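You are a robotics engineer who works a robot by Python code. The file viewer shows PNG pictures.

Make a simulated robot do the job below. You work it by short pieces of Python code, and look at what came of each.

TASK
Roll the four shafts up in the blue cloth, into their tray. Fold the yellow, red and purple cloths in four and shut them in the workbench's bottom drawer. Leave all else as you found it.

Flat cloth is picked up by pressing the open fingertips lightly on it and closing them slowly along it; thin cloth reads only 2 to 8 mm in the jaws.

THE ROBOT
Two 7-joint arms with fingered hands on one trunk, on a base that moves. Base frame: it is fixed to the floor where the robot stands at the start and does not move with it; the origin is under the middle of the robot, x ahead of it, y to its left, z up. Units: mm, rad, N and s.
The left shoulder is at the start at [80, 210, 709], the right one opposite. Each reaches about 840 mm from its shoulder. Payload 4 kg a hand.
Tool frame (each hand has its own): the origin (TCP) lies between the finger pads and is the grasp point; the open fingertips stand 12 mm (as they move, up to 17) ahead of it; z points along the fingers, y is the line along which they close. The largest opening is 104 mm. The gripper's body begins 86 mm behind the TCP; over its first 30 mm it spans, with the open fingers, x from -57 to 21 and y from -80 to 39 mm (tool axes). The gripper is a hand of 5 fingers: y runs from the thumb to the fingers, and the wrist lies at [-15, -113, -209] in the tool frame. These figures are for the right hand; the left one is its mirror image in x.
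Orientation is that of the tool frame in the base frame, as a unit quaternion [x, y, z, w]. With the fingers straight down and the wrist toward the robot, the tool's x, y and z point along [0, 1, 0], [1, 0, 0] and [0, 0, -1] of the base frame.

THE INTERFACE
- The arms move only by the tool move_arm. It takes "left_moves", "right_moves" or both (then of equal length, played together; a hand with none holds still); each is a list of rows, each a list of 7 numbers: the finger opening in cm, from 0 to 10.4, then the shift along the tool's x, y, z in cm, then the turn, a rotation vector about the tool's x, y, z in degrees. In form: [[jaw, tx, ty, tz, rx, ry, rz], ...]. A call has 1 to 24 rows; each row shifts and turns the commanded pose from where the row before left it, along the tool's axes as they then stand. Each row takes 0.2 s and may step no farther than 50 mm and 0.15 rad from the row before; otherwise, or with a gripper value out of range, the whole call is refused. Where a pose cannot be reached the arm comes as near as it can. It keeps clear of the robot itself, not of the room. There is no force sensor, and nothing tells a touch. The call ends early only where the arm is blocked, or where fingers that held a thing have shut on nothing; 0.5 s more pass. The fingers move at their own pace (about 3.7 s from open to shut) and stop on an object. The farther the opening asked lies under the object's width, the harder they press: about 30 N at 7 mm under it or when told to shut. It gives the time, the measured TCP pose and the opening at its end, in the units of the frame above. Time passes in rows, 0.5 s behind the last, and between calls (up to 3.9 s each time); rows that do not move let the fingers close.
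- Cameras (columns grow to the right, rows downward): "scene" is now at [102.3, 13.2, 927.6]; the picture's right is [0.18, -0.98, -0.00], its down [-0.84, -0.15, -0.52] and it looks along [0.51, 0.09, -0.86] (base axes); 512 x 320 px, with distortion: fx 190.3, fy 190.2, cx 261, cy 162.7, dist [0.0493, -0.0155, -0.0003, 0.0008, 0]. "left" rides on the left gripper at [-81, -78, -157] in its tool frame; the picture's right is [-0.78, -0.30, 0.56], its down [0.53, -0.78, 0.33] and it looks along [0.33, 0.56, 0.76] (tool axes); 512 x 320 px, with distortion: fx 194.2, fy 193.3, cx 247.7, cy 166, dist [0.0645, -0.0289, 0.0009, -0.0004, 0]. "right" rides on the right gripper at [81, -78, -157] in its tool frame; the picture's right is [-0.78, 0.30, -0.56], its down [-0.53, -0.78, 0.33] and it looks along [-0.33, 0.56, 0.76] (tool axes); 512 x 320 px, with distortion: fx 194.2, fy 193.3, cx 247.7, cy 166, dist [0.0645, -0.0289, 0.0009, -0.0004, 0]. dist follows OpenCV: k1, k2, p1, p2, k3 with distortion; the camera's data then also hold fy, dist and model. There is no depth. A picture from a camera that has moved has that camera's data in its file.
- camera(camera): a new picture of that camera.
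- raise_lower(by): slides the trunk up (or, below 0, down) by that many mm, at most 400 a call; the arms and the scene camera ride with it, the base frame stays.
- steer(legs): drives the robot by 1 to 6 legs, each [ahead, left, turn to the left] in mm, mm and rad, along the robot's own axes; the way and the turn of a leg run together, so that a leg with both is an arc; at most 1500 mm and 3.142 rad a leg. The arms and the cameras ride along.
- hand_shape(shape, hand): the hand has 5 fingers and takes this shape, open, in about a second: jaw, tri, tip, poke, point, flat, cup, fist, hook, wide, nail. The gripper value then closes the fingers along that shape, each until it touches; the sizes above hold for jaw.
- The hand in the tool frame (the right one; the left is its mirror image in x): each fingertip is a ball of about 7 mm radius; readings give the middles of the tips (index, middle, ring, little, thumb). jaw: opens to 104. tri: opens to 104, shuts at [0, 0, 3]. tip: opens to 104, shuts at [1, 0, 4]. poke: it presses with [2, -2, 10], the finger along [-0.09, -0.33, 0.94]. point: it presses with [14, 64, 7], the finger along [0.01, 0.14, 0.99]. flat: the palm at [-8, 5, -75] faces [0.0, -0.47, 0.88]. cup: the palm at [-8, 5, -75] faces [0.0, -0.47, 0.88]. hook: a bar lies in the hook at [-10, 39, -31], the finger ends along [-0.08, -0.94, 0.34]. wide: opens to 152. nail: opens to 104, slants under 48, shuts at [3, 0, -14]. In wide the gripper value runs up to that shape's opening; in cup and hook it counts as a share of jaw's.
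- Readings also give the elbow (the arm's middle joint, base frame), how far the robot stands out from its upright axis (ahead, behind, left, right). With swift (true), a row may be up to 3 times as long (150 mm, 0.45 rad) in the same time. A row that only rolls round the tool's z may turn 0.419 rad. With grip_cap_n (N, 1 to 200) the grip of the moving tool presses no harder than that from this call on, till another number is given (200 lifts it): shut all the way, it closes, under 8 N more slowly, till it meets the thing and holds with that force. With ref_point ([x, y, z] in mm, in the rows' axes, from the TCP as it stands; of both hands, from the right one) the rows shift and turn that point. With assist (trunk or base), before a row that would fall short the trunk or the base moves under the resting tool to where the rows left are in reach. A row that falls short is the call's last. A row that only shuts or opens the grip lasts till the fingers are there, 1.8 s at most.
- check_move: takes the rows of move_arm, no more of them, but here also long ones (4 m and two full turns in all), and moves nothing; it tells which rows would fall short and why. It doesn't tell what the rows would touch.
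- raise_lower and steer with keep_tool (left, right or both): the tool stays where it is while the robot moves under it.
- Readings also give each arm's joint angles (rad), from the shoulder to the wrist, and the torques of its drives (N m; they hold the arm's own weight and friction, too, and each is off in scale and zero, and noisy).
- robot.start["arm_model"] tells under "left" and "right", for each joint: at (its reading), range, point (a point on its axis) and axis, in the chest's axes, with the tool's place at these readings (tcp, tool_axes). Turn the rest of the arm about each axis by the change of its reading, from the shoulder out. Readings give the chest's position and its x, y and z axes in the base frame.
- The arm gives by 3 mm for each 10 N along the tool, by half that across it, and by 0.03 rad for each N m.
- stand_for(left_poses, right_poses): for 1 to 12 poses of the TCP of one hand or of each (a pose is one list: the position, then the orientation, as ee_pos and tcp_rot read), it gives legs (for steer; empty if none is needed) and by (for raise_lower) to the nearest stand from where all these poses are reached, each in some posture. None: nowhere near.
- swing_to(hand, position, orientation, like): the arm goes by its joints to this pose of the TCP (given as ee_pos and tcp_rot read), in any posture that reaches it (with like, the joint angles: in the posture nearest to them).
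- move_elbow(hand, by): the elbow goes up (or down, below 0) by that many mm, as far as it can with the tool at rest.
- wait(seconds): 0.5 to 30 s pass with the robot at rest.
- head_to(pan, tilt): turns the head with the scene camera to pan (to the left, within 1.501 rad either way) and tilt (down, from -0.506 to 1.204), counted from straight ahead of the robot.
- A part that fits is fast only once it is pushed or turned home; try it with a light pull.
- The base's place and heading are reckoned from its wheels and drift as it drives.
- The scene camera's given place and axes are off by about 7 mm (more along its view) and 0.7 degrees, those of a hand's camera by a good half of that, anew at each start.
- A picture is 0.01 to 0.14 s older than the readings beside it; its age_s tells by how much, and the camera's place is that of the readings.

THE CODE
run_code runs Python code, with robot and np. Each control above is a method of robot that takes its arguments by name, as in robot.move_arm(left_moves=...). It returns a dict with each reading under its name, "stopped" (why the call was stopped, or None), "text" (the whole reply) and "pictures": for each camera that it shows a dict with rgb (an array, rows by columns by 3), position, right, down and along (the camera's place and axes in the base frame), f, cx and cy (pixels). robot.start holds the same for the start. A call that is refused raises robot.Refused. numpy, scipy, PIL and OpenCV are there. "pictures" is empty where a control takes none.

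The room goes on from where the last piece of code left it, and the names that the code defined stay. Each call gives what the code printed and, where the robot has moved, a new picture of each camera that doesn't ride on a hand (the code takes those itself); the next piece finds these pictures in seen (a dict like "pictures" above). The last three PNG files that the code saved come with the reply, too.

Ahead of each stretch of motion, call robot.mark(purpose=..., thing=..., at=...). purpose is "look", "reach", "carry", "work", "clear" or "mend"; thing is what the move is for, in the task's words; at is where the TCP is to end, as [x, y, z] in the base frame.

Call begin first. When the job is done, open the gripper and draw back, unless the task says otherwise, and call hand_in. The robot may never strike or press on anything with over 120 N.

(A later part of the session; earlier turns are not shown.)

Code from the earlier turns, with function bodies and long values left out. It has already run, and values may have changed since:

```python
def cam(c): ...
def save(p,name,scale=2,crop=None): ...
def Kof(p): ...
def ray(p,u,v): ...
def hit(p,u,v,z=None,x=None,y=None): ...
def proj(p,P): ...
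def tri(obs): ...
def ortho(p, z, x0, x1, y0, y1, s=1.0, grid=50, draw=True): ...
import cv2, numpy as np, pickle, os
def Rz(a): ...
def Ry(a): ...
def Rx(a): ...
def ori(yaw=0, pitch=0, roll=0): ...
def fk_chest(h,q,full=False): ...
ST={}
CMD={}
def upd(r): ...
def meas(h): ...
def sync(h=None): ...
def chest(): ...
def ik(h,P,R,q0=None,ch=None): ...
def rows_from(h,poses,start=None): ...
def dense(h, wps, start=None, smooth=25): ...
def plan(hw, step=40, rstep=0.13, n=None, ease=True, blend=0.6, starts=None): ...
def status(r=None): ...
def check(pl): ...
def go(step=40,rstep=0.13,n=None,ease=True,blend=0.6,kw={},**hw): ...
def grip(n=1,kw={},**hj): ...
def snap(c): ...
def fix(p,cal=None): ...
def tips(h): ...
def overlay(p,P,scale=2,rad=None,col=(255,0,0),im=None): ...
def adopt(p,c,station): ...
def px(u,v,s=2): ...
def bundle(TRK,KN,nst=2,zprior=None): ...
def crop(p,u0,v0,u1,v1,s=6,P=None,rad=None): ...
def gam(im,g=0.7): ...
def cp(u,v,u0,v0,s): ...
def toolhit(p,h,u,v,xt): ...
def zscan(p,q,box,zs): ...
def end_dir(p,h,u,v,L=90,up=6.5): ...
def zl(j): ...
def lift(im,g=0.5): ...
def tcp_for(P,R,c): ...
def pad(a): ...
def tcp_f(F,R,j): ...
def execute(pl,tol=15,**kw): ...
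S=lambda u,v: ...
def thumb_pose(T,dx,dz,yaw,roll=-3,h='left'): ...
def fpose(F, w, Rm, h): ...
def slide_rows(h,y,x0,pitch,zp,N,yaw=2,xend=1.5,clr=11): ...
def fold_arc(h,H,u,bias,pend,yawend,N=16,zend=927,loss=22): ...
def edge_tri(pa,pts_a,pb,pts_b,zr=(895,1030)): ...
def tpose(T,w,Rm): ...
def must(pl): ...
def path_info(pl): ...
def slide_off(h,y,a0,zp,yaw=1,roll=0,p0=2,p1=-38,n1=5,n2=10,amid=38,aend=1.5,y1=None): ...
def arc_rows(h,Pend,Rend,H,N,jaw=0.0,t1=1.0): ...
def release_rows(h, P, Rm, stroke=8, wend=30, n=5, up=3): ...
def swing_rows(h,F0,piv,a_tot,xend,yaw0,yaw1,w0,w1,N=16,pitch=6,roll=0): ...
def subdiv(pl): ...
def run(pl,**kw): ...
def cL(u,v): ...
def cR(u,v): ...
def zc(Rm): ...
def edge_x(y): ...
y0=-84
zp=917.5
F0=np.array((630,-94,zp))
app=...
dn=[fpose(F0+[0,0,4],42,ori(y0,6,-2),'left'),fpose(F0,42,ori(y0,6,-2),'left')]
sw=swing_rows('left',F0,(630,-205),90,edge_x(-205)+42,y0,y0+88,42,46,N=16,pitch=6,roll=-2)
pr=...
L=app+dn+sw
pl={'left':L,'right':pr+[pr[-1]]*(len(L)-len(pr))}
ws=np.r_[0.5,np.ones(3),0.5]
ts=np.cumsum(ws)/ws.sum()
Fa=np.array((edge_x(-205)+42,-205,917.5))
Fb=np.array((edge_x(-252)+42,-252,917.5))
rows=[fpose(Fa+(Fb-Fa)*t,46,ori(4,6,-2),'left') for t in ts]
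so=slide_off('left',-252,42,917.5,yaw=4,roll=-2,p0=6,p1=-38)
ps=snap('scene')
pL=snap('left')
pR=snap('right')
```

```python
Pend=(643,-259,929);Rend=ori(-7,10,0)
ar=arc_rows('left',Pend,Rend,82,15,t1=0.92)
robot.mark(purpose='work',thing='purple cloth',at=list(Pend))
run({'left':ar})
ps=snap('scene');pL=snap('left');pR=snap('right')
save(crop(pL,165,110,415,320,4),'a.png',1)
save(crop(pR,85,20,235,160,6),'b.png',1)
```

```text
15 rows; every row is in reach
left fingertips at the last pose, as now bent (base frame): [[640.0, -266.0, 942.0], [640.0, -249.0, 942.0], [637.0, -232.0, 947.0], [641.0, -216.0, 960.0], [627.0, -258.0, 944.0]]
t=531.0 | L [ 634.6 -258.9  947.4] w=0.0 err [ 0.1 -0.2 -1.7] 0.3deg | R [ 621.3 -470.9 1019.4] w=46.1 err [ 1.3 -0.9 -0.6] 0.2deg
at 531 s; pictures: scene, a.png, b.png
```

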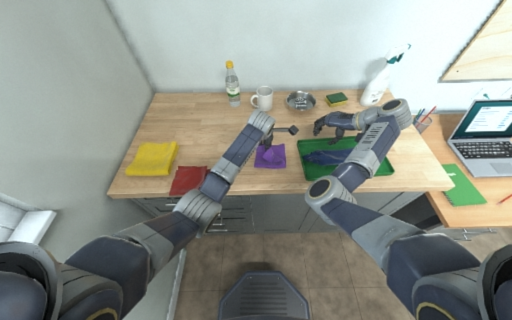

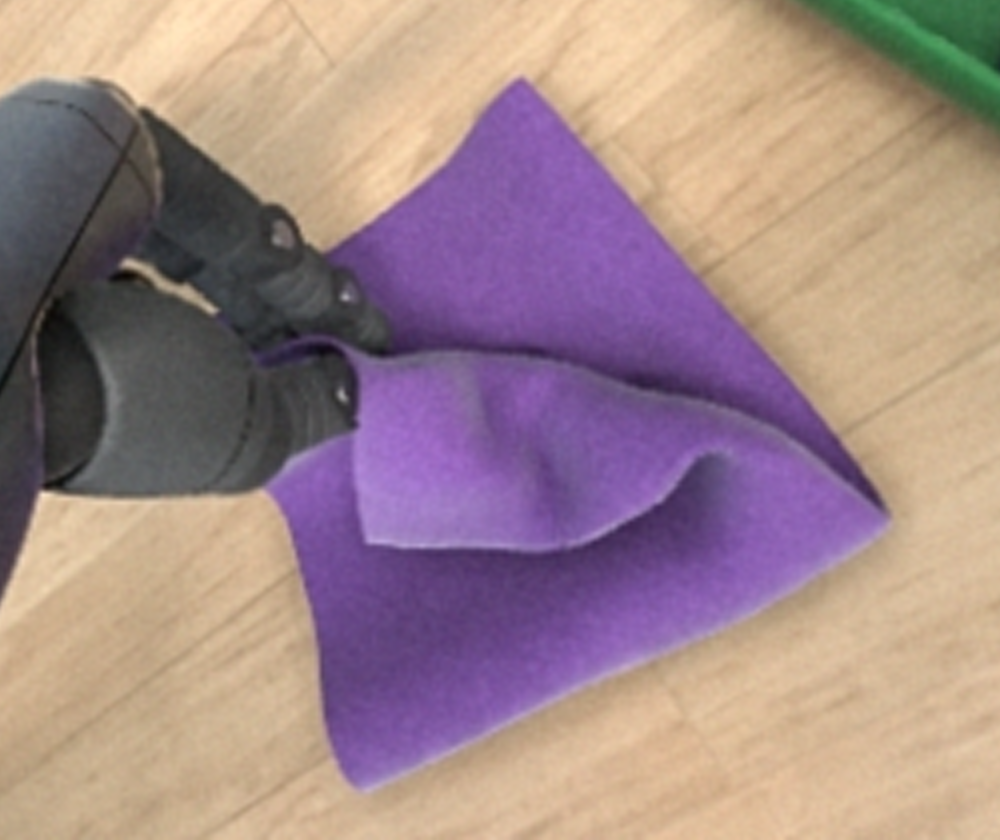

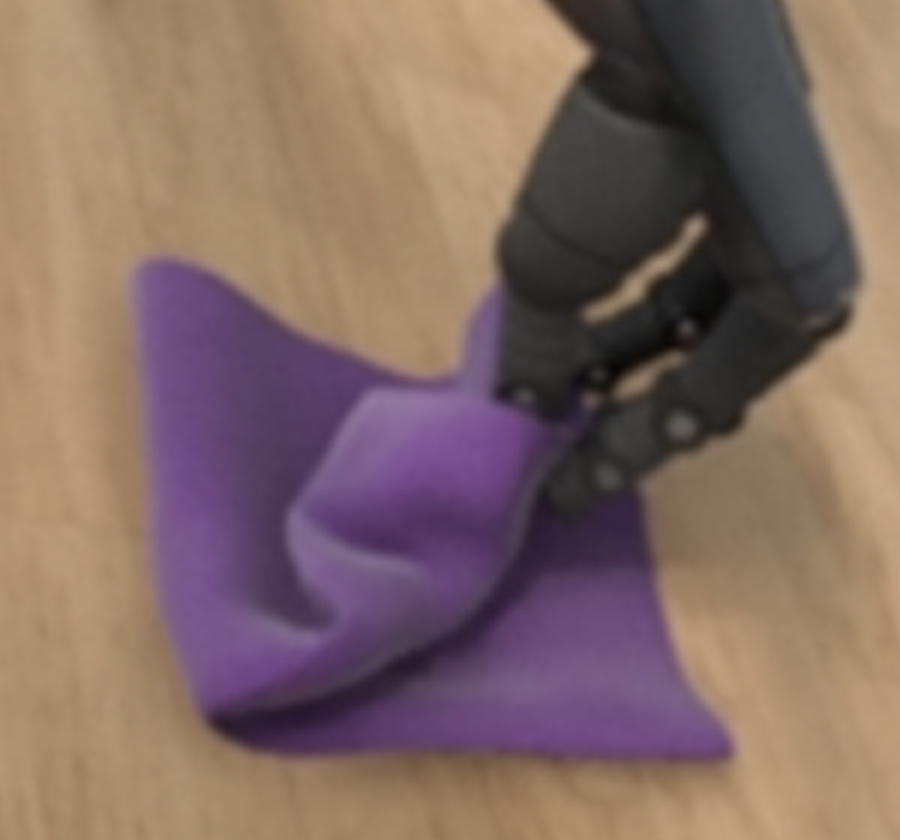

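```python
def cL(u,v): return (165+(u+.5)/4-.5,110+(v+.5)/4-.5)
def cR(u,v): return (85+(u+.5)/6-.5,20+(v+.5)/6-.5)
print('flap tip',tri([(pL,*cL(367,543)),(pR,*cR(368,391))]))
print('far right',tri([(pL,*cL(522,77)),(pR,*cR(734,752))]))
print('fold right',tri([(pL,*cL(889,518)),(pR,*cR(208,716))]))
print('fold left',tri([(pL,*cL(358,790)),(pR,*cR(140,265))]))
print('tube edge',edge_tri(pL,[cL(*p) for p in [(367,543),(450,547),(550,550),(620,525),(665,500),(695,460),(730,455)]],pR,[cR(*p) for p in [(368,391),(330,450),(290,515),(295,580),(325,625),(290,625),(240,605)]],zr=(905,990)))
print('end edge',edge_tri(pL,[cL(*p) for p in [(360,500),(357,430),(357,380),(335,345)]],pR,[cR(*p) for p in [(368,391),(440,392),(500,400),(560,425),(585,410)]],zr=(905,990)))
save(np.hstack([ortho(p,930,520,720,-360,-180,s=3,grid=20) for p in (ps,pL,pR)]),'c.png',1)
```

```text
flap tip (array([ 598.243, -237.774,  933.379]), array([1.5, 1.5]))
far right (array([ 676.864, -336.327,  923.338]), array([1.3, 1.3]))
fold right (array([ 552.651, -333.143,  920.607]), array([1.4, 1.4]))
fold left (array([ 556.548, -202.255,  923.74 ]), array([1.2, 1.2]))
tube edge [(array([ 599.4, -238.7,  934. ]), 2.3), (array([ 585.2, -268.5,  959.5]), 0.9), (array([ 574.6, -291. ,  976. ]), 0.0), (array([ 575.8, -288.9,  916. ]), 0.1), (array([ 575.5, -300.3,  914.5]), 0.0), (array([ 578.2, -312.5,  928.5]), 3.0), (array([ 575.2, -319.3,  936.5]), 3.3)]
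end edge [(array([ 605.1, -249.7,  948.5]), 0.0), (array([ 613.7, -263.9,  963. ]), 0.0), (array([ 621.1, -271.1,  967. ]), 0.1), (array([ 627.3, -273.5,  974. ]), 0.1)]
at 531 s; pictures: c.png
```

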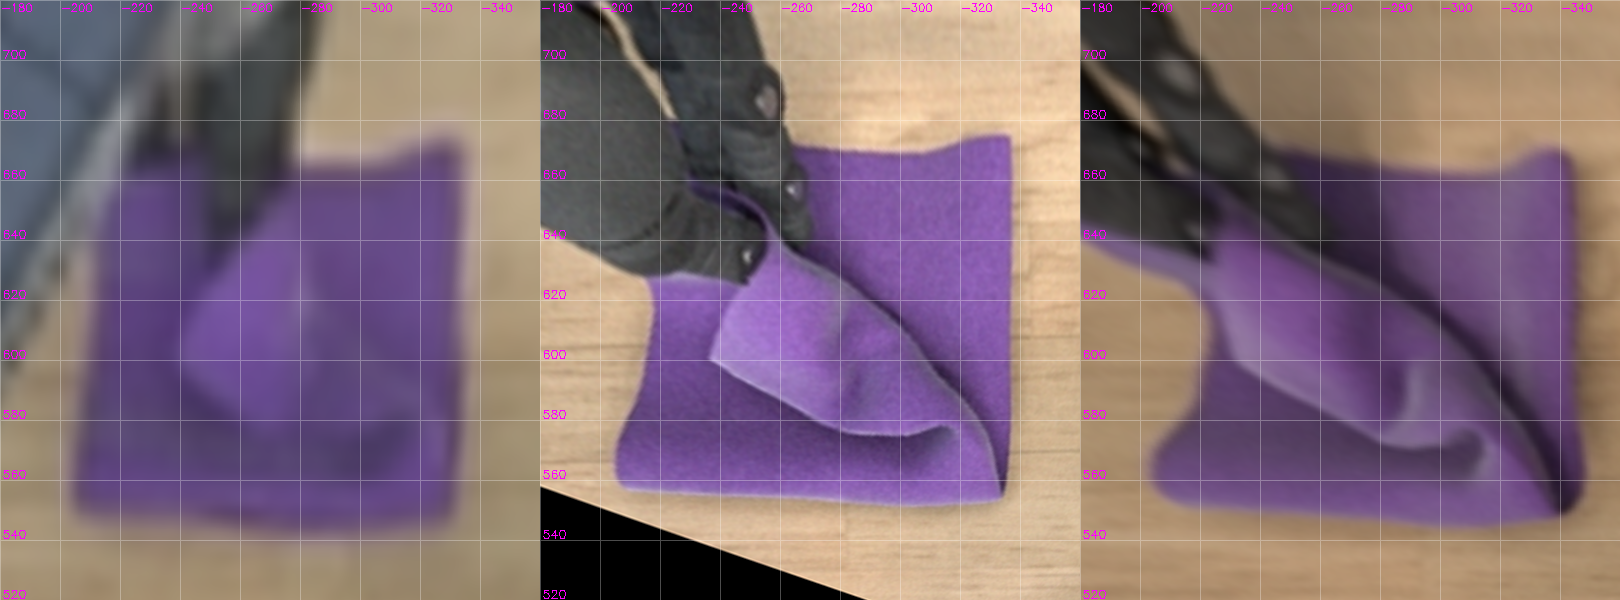

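```python
P=np.array((644,-259,931.));Rm=ori(0,14,0)
P0=CMD['left'][0]
rows=[(P0+(P-P0)*0.6,ori(-3,11,0),0.0),(P,Rm,0.0)]
T=P+Rm@np.array([0,-8.5,3.4])
for dx,dz,w,p in [(0,0.5,12,12),(1,1,20,9),(3,1.5,29,6),(5,2,38,3),(7,3,46,1)]:
    rows.append(tpose(T+[dx,0,dz],w,ori(0,p,0)))
print(T,[np.round(r[0]+r[1]@np.array([0,r[2]*5+7.3,4]),1)[[0,2]].tolist() for r in rows])
robot.mark(purpose='work',thing='purple cloth',at=[float(v) for v in rows[-1][0]])
run({'left':rows})
ps=snap('scene');pL=snap('left');pR=snap('right')
save(crop(pL,165,110,415,320,4),'a.png',1)
save(crop(pR,85,20,235,160,6),'b.png',1)
save(np.hstack([ortho(p,925,520,720,-360,-180,s=3,grid=20) for p in (ps,pL,pR)]),'c.png',1)
```

```text
[ 634.93  -259.     929.757] [[646.6, 932.9], [650.1, 925.4], [662.0, 923.9], [671.2, 924.6], [682.4, 926.0], [693.6, 928.3], [703.7, 931.1]]
7 rows; every row is in reach
left fingertips at the last pose, as now bent (base frame): [[679.0, -268.0, 929.0], [679.0, -249.0, 929.0], [673.0, -232.0, 933.0], [674.0, -216.0, 946.0], [666.0, -259.0, 930.0]]
t=532.9 | L [ 673.4 -259.5  933.7] w=43.6 err [-0.1 -0.5 -1.9] 0.2deg | R [ 621.4 -471.  1019.5] w=46.1 err [ 1.4 -1.  -0.5] 0.2deg
at 533 s; pictures: scene, a.png, b.png, c.png
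```

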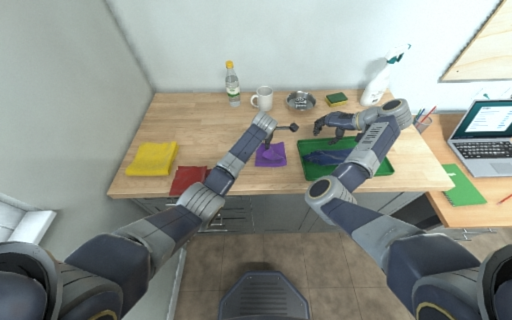

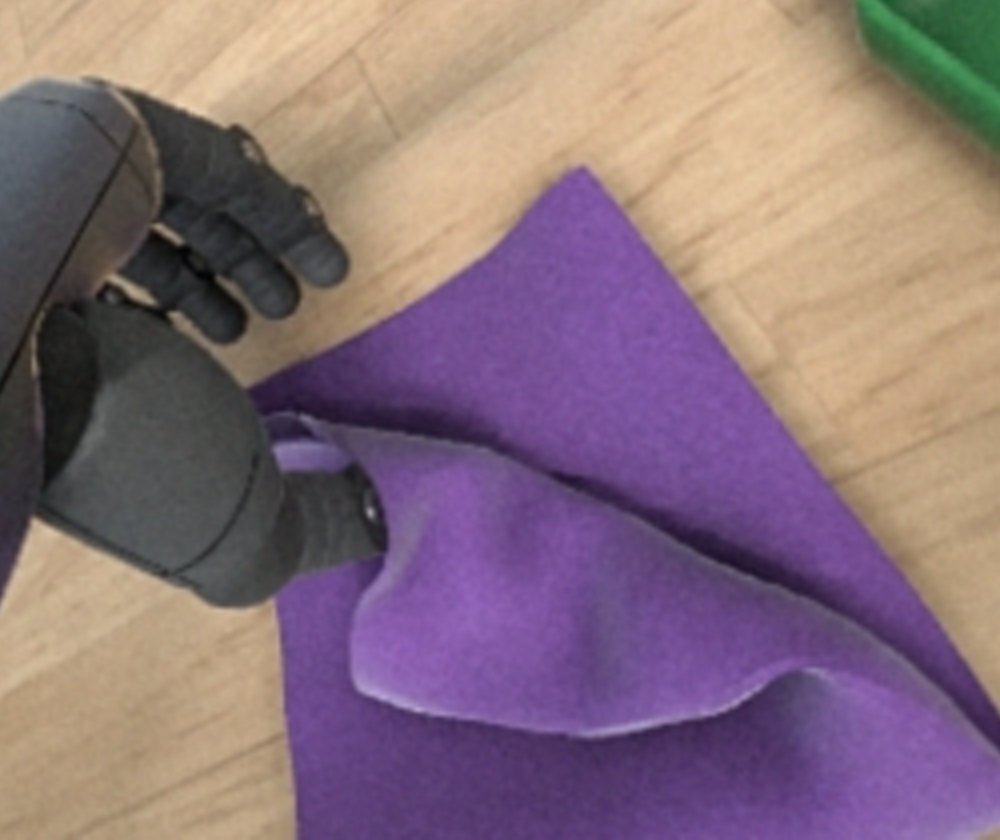

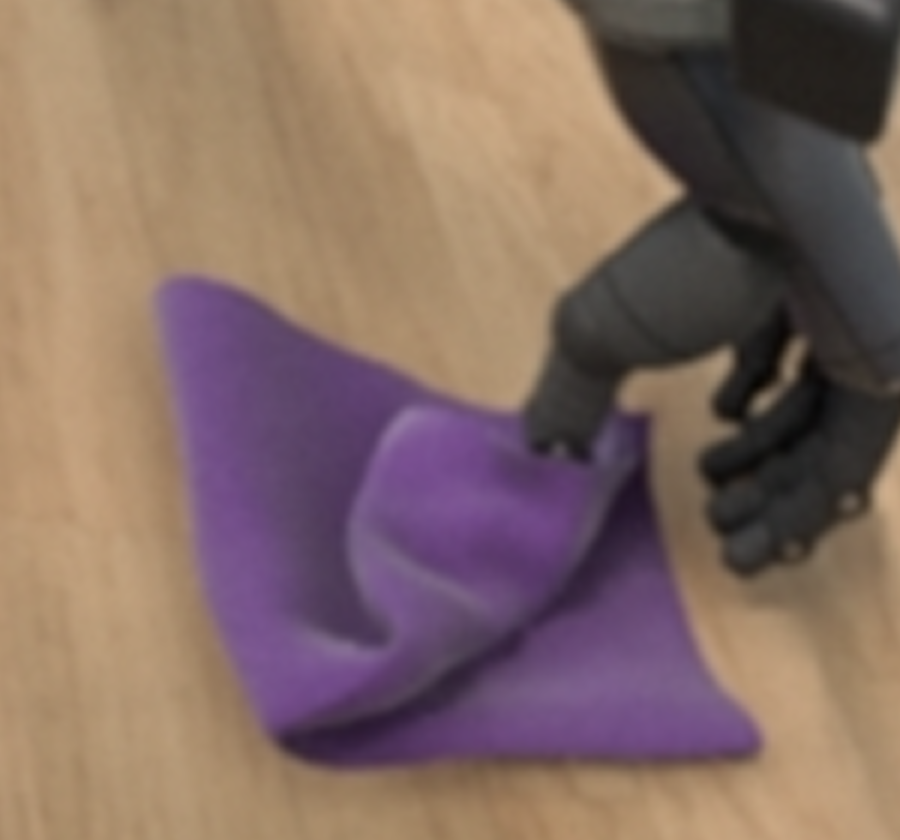

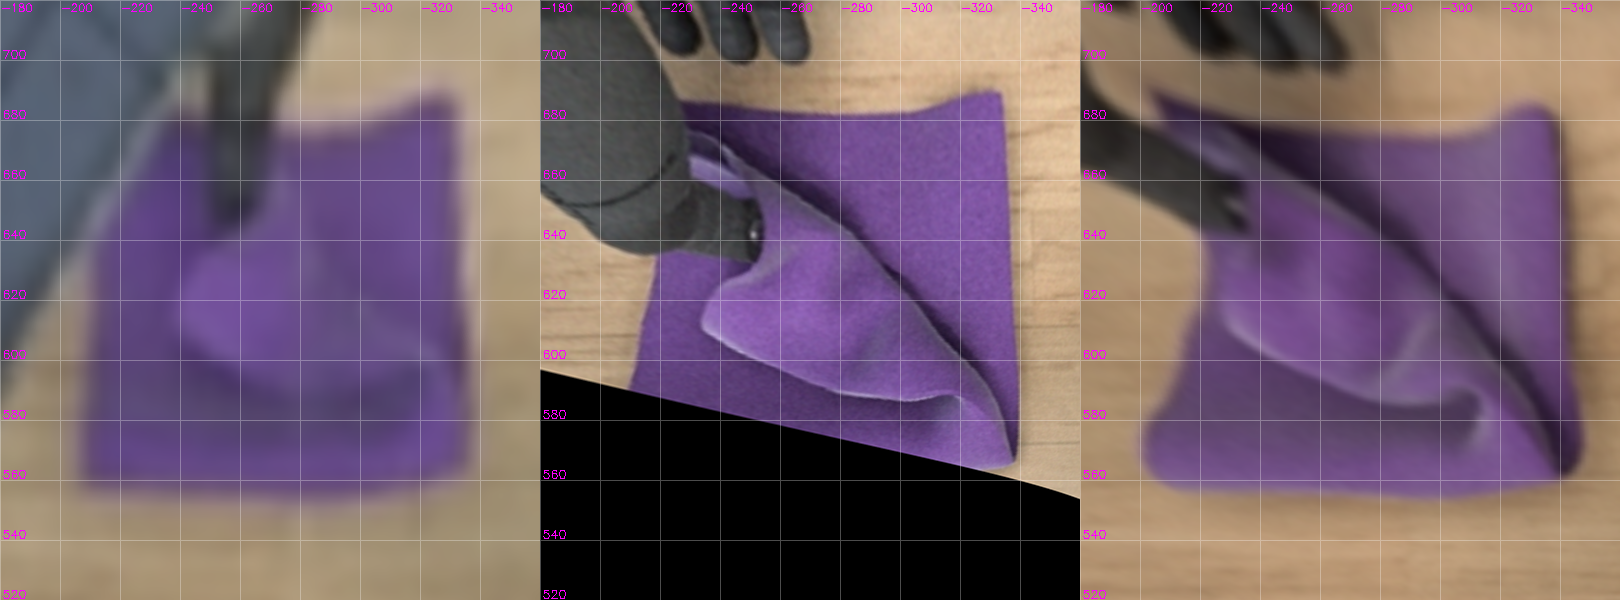

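```python
T=CMD['left'][0]+CMD['left'][1]@np.array([0,-31.5,3.4]);print(T)
out=[tpose(T+[1,4,7],46,ori(0,1,0)),tpose(T+[2,9,22],46,ori(0,1,0)),tpose(T+[-4,11,39],46,ori(0,2,0))]
yy=-259;zp=920.8
mid=[fpose(p,44,ori(1,4,-1),'left') for p in [(675,-250,977),(645,-252,978),(615,-254,975),(593,-256,965),(582,-258,950),(580,yy,936)]]
prs=[fpose((580,yy,926),44,ori(1,5,-2),'left'),fpose((579,yy,zp),44,ori(1,5,-2),'left')]
drag=[fpose((x,yy,zp),44,ori(1,5,-2),'left') for x in (571,556,540,525,511,edge_x(yy)+41)]
robot.mark(purpose='reach',thing='purple cloth',at=[float(v) for v in drag[-1][0]])
run({'left':out+mid+prs+drag})
ps=snap('scene');pL=snap('left');pR=snap('right')
save(np.vstack([pL['rgb'],pR['rgb']]),'c.png',2)
save(np.hstack([ortho(pL,922,430,630,-370,-170,s=3,grid=20),ortho(pR,922,430,630,-370,-170,s=3,grid=20)]),'b.png',1)
```

```text
[ 641.93  -259.     932.757]
17 rows; every row is in reach
left fingertips at the last pose, as now bent (base frame): [[502.0, -265.0, 919.0], [501.0, -248.0, 918.0], [501.0, -231.0, 922.0], [505.0, -216.0, 933.0], [442.0, -260.0, 925.0]]
t=536.6 | L [ 473.2 -259.3  927.5] w=43.9 err [0.7 0.1 0.2] 0.6deg | R [ 621.  -470.8 1019.7] w=46.1 err [ 1.  -0.8 -0.3] 0.2deg
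at 537 s; pictures: scene, c.png, b.png
```

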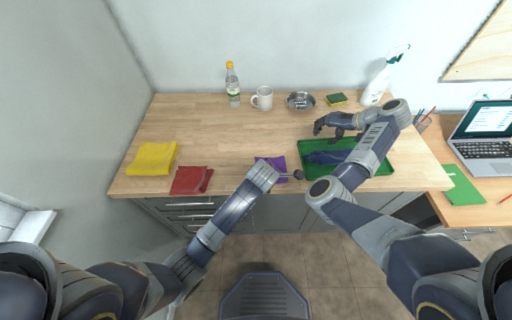

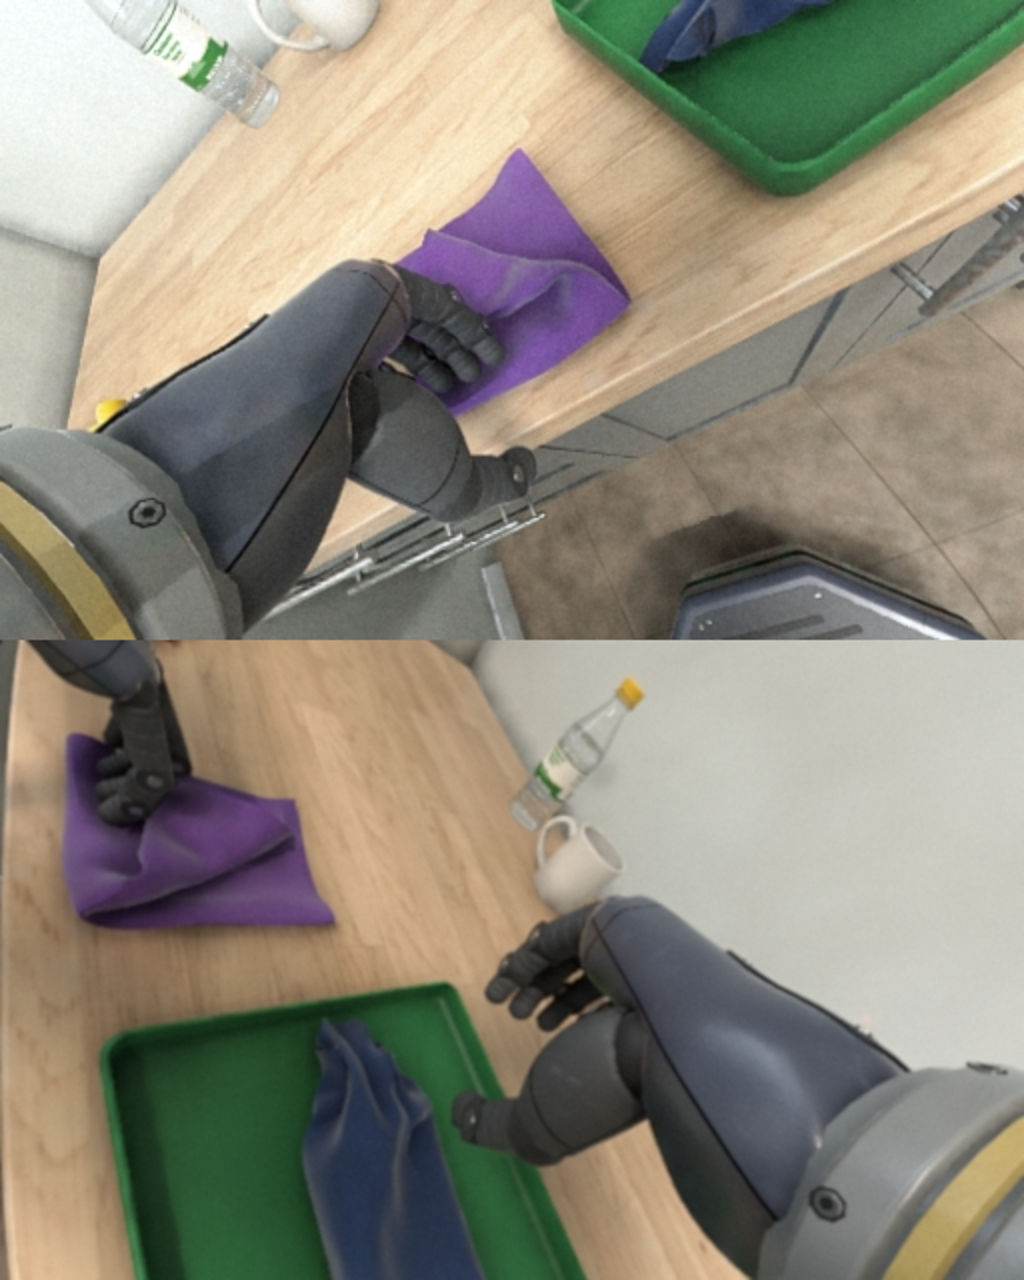

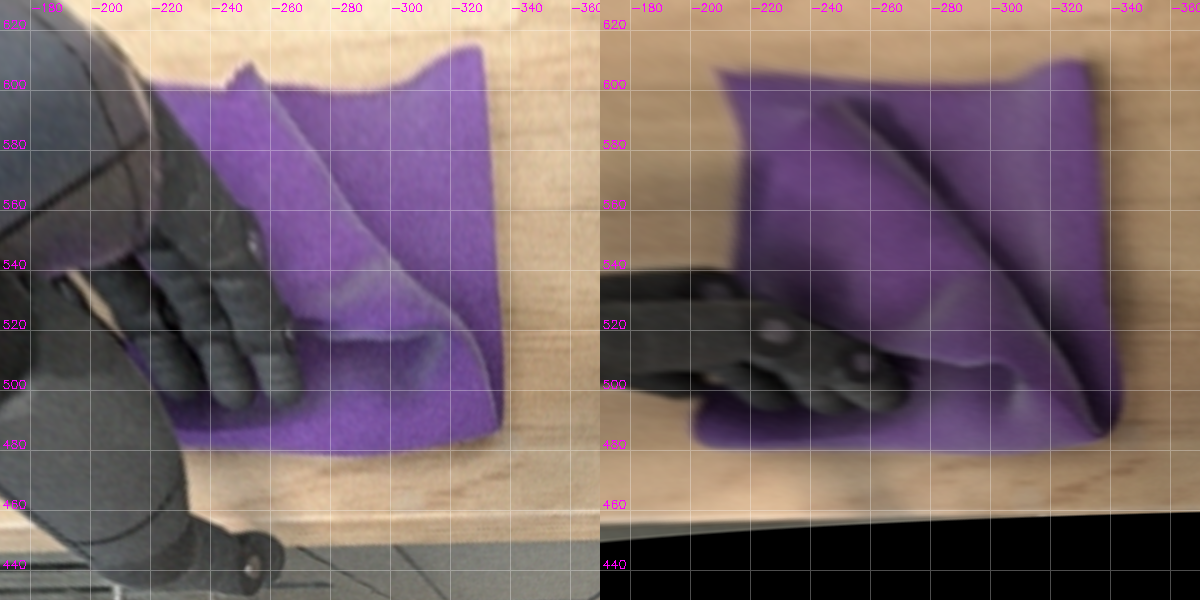

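```python
so=slide_off('left',yy,41,920.0,yaw=1,roll=-2,p0=5,p1=-38)
robot.mark(purpose='reach',thing='purple cloth',at=[float(v) for v in so[-1][0]])
run({'left':so})
pL=snap('left');a=crop(pL,190,130,370,270,5)
print(ST['left_fingertips'])
save(a,'a.png',1)
```

```text
23 rows; every row is in reach
left fingertips at the last pose, as now bent (base frame): [[477.0, -264.0, 937.0], [477.0, -247.0, 936.0], [475.0, -230.0, 940.0], [469.0, -216.0, 949.0], [430.0, -259.0, 901.0]]
t=541.7 | L [ 452.4 -258.3  923.2] w=0.0 err [ 0.2  0.7 -1.1] 0.4deg | R [ 621.1 -470.7 1019.7] w=46.1 err [ 1.1 -0.7 -0.3] 0.2deg 
[[-5.3, 7.0, 5.6], [10.9, 7.4, 4.8], [27.6, 0.3, 0.1], [41.9, 1.4, -11.7], [1.4, -8.1, 3.5]]
at 542 s; pictures: scene, a.png
```

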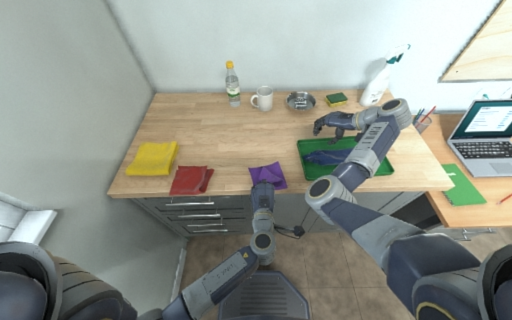

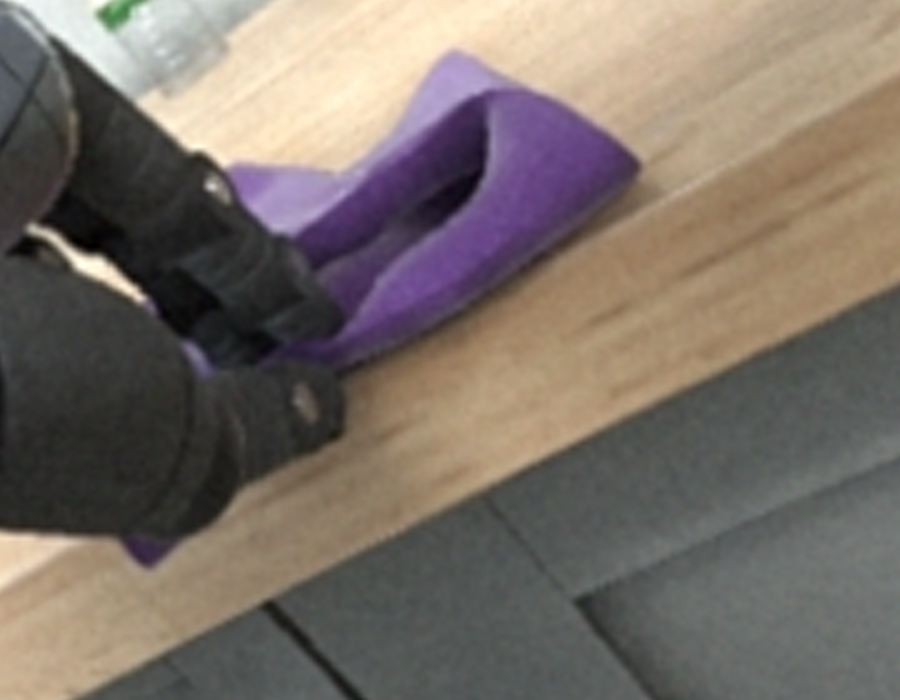

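```python
print(np.round(proj(pR,np.array([[540,-259,1040],[580,-259,1040],[600,-240,1040],[600,-240,930.]]))))
pl=plan({'left':[(np.array((476,-258,985.)),ori(-3,-32,0),0.0),(np.array((585,-245,1045.)),ori(-35,-15,0),0.0)]},n=10)
robot.mark(purpose='carry',thing='purple cloth',at=[585,-245,1045])
run(pl)
ps=snap('scene');pL=snap('left');pR=snap('right')
save(np.vstack([pL['rgb'],pR['rgb']]),'c.png',2)
save(crop(ps,220,100,330,200,8),'b.png',1)
```

```text
[[116.   1.]
 [160.  22.]
 [174.  20.]
 [148.  89.]]
10 rows; every row is in reach
left fingertips at the last pose, as now bent (base frame): [[588.0, -254.0, 1040.0], [597.0, -239.0, 1041.0], [599.0, -222.0, 1044.0], [607.0, -210.0, 1055.0], [579.0, -240.0, 1038.0]]
t=544.4 | L [ 584.7 -245.  1043. ] w=0.0 err [-0.3  0.  -2. ] 0.2deg | R [ 621.1 -470.7 1019.7] w=46.1 err [ 1.1 -0.7 -0.3] 0.2deg
at 546 s; pictures: scene, c.png, b.png
```

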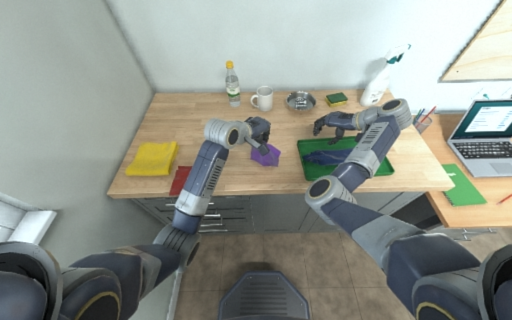

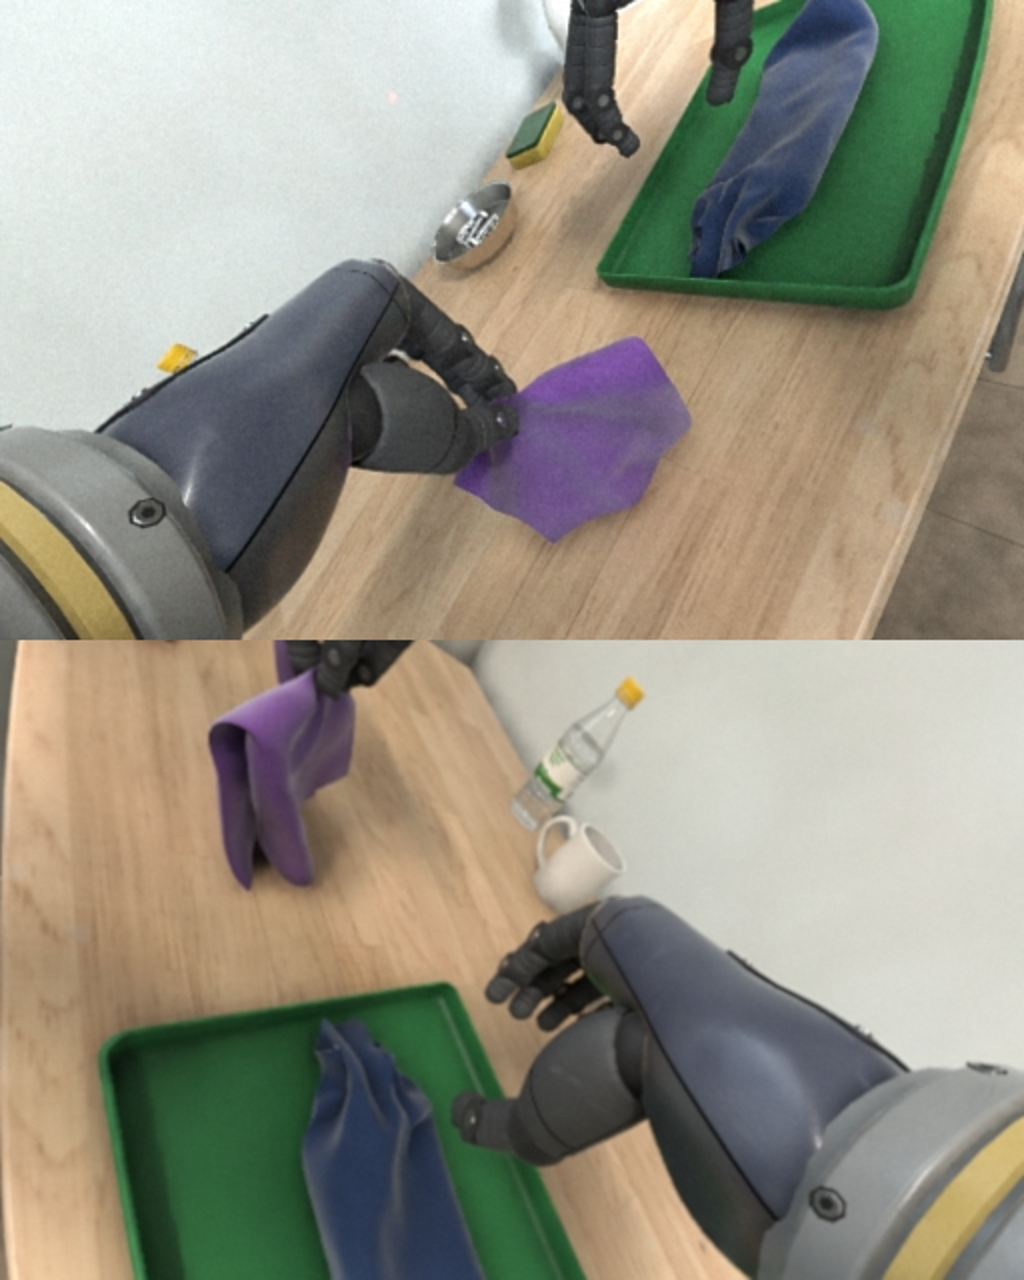

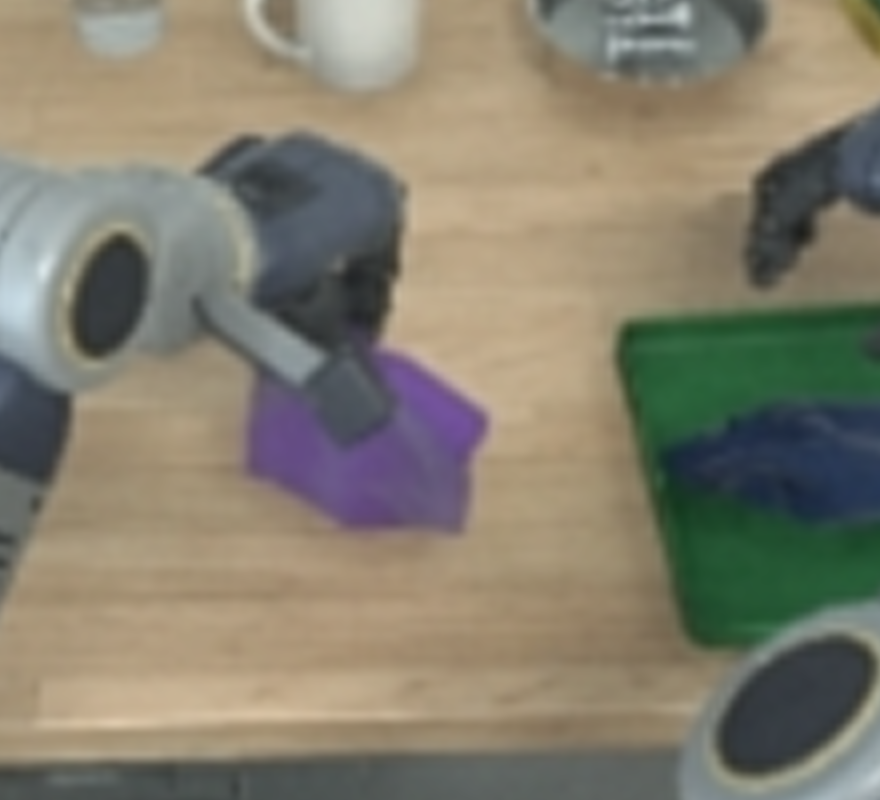

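```python
P0s=robot.start['pictures'] if 'pictures' in robot.start else None
print(P0s.keys())
for k,p in P0s.items(): print(k,np.round(p['position']))
save(P0s['scene'],'a.png',2.5)
if 'left' in P0s: save(np.vstack([P0s['left']['rgb'],P0s['right']['rgb']]),'b.png',2)
print({k:v for k,v in robot.start.items() if k not in('pictures','text','arm_model')})
```

```text
dict_keys(['scene', 'right', 'left'])
scene [102.  13. 928.]
right [326. -57. 548.]
left [277. 158. 560.]
{'stopped': None, 't': 0.0, 'left_ee_pos': [355.3, 238.0, 403.2], 'left_tcp_rot': [0.707, 0.708, -0.001, 0.001], 'left_gripper_width': 103.7, 'left_shape': 'jaw', 'left_fingertips': [[-6.1, 58.2, 2.8], [10.4, 58.4, 3.9], [28.0, 60.4, -0.5], [42.9, 57.5, -19.3], [-0.4, -59.4, 1.6]], 'left_joint angles': [0.052, -0.133, 0.195, 2.358, 0.169, -1.592, -0.176], 'left_joint torques': [-0.55, 3.32, 0.22, 6.86, 0.13, 0.59, 0.11], 'left_elbow': [21.0, 203.0, 414.0], 'right_ee_pos': [404.2, -138.4, 390.9], 'right_tcp_rot': [0.707, 0.707, -0.001, -0.001], 'right_gripper_width': 103.7, 'right_shape': 'jaw', 'right_fingertips': [[6.0, 59.2, 2.9], [-11.0, 59.3, 4.5], [-28.1, 58.7, 0.3], [-42.9, 56.8, -19.8], [-0.2, -58.1, 1.6]], 'right_joint angles': [-0.108, 0.023, -0.157, 2.176, -0.155, -1.569, 0.215], 'right_joint torques': [-0.19, 4.36, 0.05, 5.04, -0.17, 0.86, 0.0], 'right_elbow': [67.0, -215.0, 408.0], 'trunk travel left (down, up)': [-84.0, 756.0], 'robot x, y, heading': [0.2, -1.7, -0.001], 'stands out': [480.0, 270.0, 300.0, 280.0], 'chest position': [0.9, 0.1, 708.6], 'chest axes': [[1.0, 0.0, -0.0013], [0.0, 1.0, -0.0002], [0.0013, 0.0002, 1.0]], 'head pan, tilt': [0.182, 1.025]}
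at 546 s; pictures: a.png, b.png
```

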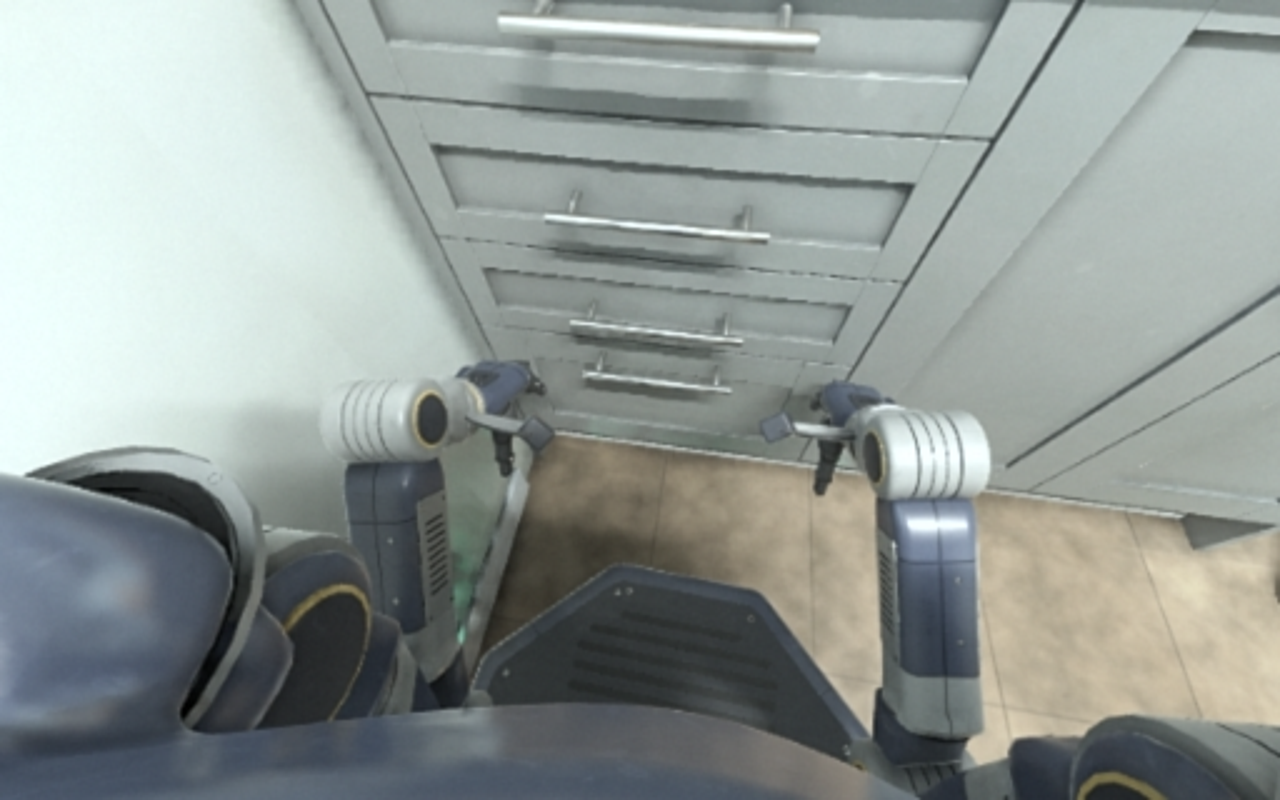

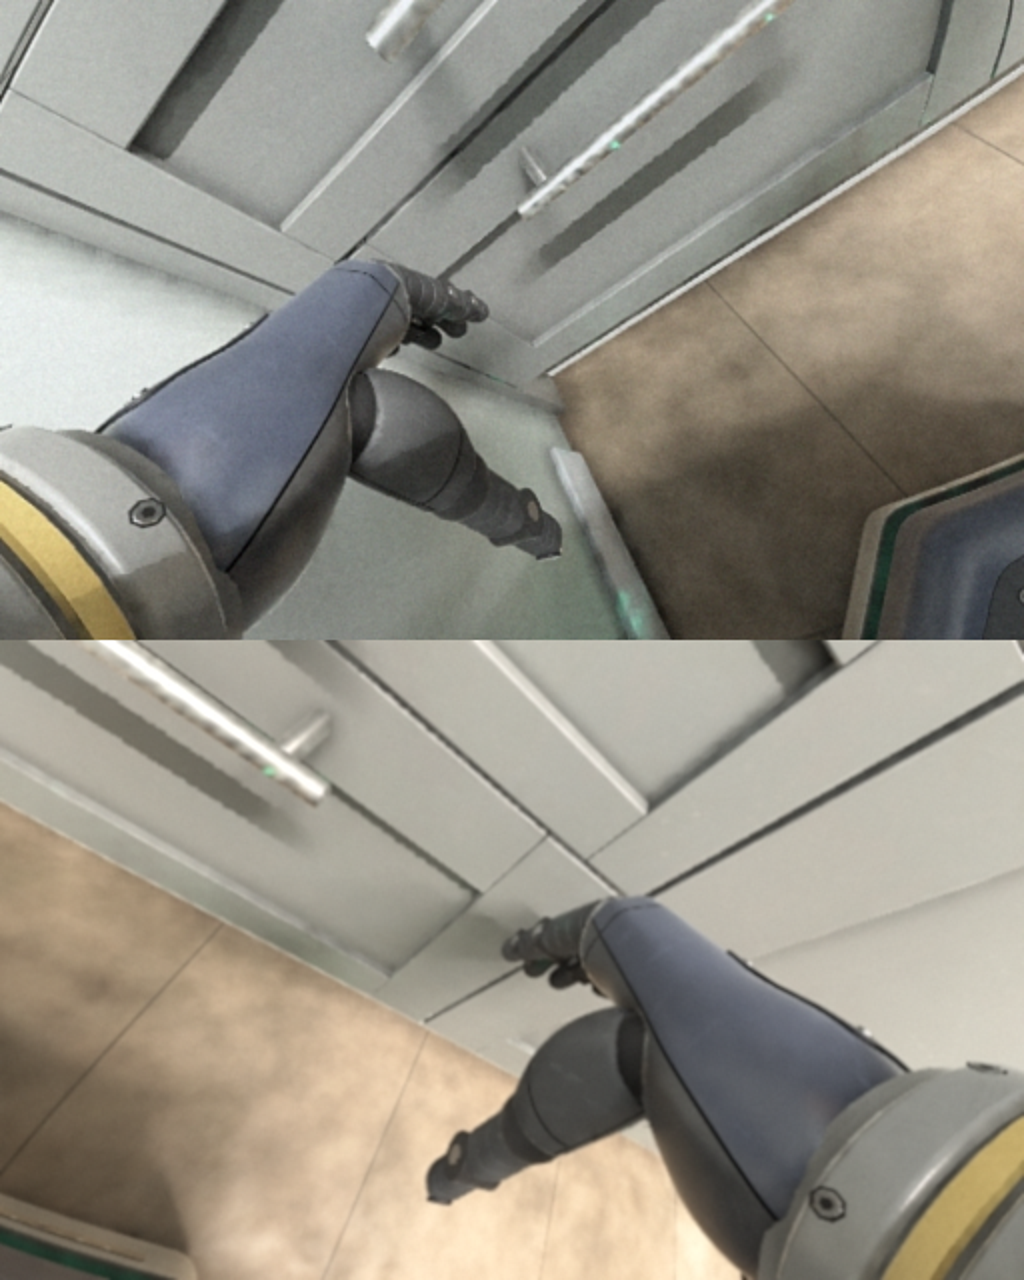

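```python
S0,L0,R0=P0s['scene'],P0s['left'],P0s['right']
s=lambda u,v:px(u,v,2.5)
print('handle4 left',tri([(S0,*s(584,375)),(L0,*px(522,213))]))
print('handle4 right',tri([(S0,*s(731,391)),(R0,*px(321,794-640))]))
print('post L base',tri([(S0,*s(603,355)),(L0,*px(526,152))]))
print('post R base',tri([(S0,*s(717,368)),(R0,*px(326,720-640))]))
print('post R at bar',tri([(S0,*s(715,388)),(R0,*px(283,760-640))]))
print('handle3 left',tri([(S0,*s(571,325)),(L0,*px(378,46))]))
print('front bottom right',tri([(S0,*s(800,462)),(R0,*px(424,1022-640)),(L0,*px(993,80))]))
print('front bottom left',tri([(S0,*s(545,431)),(L0,*px(546,377))]))
for x in (484,490):
    print(x,'top right',hit(R0,*px(628,898-640),x=x),'top edge',hit(R0,*px(330,643-640),x=x),hit(L0,*px(365,243),x=x),'bot',hit(R0,*px(424,1022-640),x=x),hit(L0,*px(546,377),x=x))
print('base deck corner',tri([(S0,*s(617,592)),(L0,*px(1022,595))]))
print('base rim',tri([(S0,*s(614,565)),(L0,*px(872,514))]))
print('floor check',hit(S0,*s(655,540),z=0))
print(ST['stands out'])
```

```text
handle4 left (array([458.307, 180.445, 393.359]), array([6.4, 6.4]))
handle4 right (array([439.644, -22.411, 425.818]), array([3., 3.]))
post L base (array([491.541, 160.2  , 400.19 ]), array([5.7, 5.7]))
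post R base (array([479.948,  -1.998, 417.593]), array([1.4, 1.4]))
post R at bar (array([447.722,  -3.229, 417.545]), array([1.5, 1.5]))
handle3 left (array([445.111, 177.664, 508.75 ]), array([5.7, 5.7]))
front bottom right (array([ 507.87 , -178.209,  137.741]), array([3.7, 4. , 1.2]))
front bottom left (array([ 868.19 ,  566.681, -647.181]), array([1.6, 1.6]))
484 top right [ 484.    -154.431  447.091] top edge [484.      6.01  441.994] [484.    275.261 436.079] bot [ 484.    -159.279  189.741] [484.    300.86  139.053]
490 top right [ 490.    -158.11   443.276] top edge [490.      8.408 437.986] [490.    278.665 432.474] bot [ 490.    -163.142  176.178] [490.    305.007 126.826]
base deck corner (array([211.294,  87.673, 240.012]), array([4.8, 4.8]))
base rim (array([261.229, 110.547, 158.705]), array([6.4, 6.4]))
floor check [359.315  56.879   0.   ]
[670.0, 270.0, 280.0, 420.0]
at 546 s; pictures: none, as the robot has not moved
```

```python
bx,by,_=ST['robot x, y, heading'];zs=ST['chest position'][2];print(bx,by,zs)
for j in robot.start['arm_model']['right']:
    print(j if not isinstance(robot.start['arm_model']['right'],dict) else (j,robot.start['arm_model']['right'][j]))
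Lt=(np.array((bx+500,by+220,zs-190)),ori(0,-35,0),0.0)
Rt=(np.array((bx+500,by+40,zs-295)),ori(0,-55,0),10.0)
pl=plan({'left':[(np.array((560,-150,1110.)),ori(-18,-25,0),0.0),Lt],'right':[(np.array((580,-370,1035.)),ori(28,-32,0),7.0),Rt]},n=12)
check(subdiv(pl));
```

```text
16.5 -237.9 1326.9
('at', [-0.10769, 0.02199, -0.15691, 2.17643, -0.15533, -1.5694, 0.21537])
('range', [[-1.8675, 1.8675], [-1.15192, 2.16421], [-2.56563, 2.56563], [0.03491, 2.56563], [-2.86234, 2.86234], [-2.00713, 2.00713], [-3.00197, 3.00197]])
('point', [[79.0, -210.1, 70.2], [79.1, -210.1, 0.2], [81.2, -209.9, -89.8], [66.7, -214.6, -300.2], [130.3, -197.1, -227.6], [289.4, -153.6, -107.6], [331.6, -153.6, -163.5]])
('axis', [[0.0013, 0.0002, -1.0], [0.1074, -0.9942, 0.0], [0.0231, 0.0025, -0.9997], [0.2614, -0.9652, 0.0036], [0.7802, 0.2135, 0.588], [0.1703, -0.977, 0.1287], [0.603, 0.0, -0.7978]])
('slides', [False, False, False, False, False, False, False])
('tcp', [403.2, -138.6, -316.7])
('tool_axes', [[0.0002, 1.0, 0.0001], [1.0, -0.0002, 0.0014], [0.0014, 0.0001, -1.0]])
12 rows; every row is in reach
left fingertips at the last pose, as now bent (base frame): [[524.0, -22.0, 1135.0], [524.0, -7.0, 1135.0], [512.0, 9.0, 1135.0], [510.0, 24.0, 1146.0], [511.0, -17.0, 1127.0]]
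right fingertips at the last pose, as now bent (base frame): [[538.0, -193.0, 1054.0], [538.0, -210.0, 1054.0], [535.0, -227.0, 1056.0], [526.0, -242.0, 1066.0], [502.0, -198.0, 1005.0]]
at 546 s; pictures: scene
```

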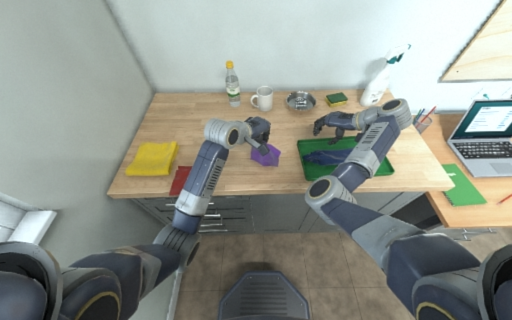

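```python
robot.mark(purpose='carry',thing='purple cloth',at=[float(v) for v in Lt[0]])
run(pl)
print(ST['left_elbow'],ST['right_elbow'],ST['stands out'])
robot.mark(purpose='look',thing='floor behind the robot',at=[float(v) for v in Lt[0]])
upd(robot.head_to(pan=1.5,tilt=1.05))
pb=snap('scene');save(pb,'a.png',2)
save(ortho(pb,0,-1100,500,-700,500,s=0.6,grid=100),'b.png',1)
```

```text
12 rows; every row is in reach
left fingertips at the last pose, as now bent (base frame): [[524.0, -22.0, 1135.0], [524.0, -7.0, 1135.0], [512.0, 9.0, 1135.0], [510.0, 24.0, 1146.0], [511.0, -17.0, 1127.0]]
right fingertips at the last pose, as now bent (base frame): [[538.0, -193.0, 1054.0], [538.0, -210.0, 1054.0], [535.0, -227.0, 1056.0], [526.0, -242.0, 1066.0], [502.0, -198.0, 1005.0]]
t=549.5 | L [ 516.1  -17.2 1134.9] w=0.0 err [-0.4  0.7 -2. ] 0.2deg | R [ 517.3 -197.9 1031.8] w=100.1 err [ 0.8  0.  -0.1] 0.2deg 
[93.0, -29.0, 1026.0] [41.0, -168.0, 1238.0] [550.0, 270.0, 290.0, 280.0]
at 552 s; pictures: scene, a.png, b.png
```

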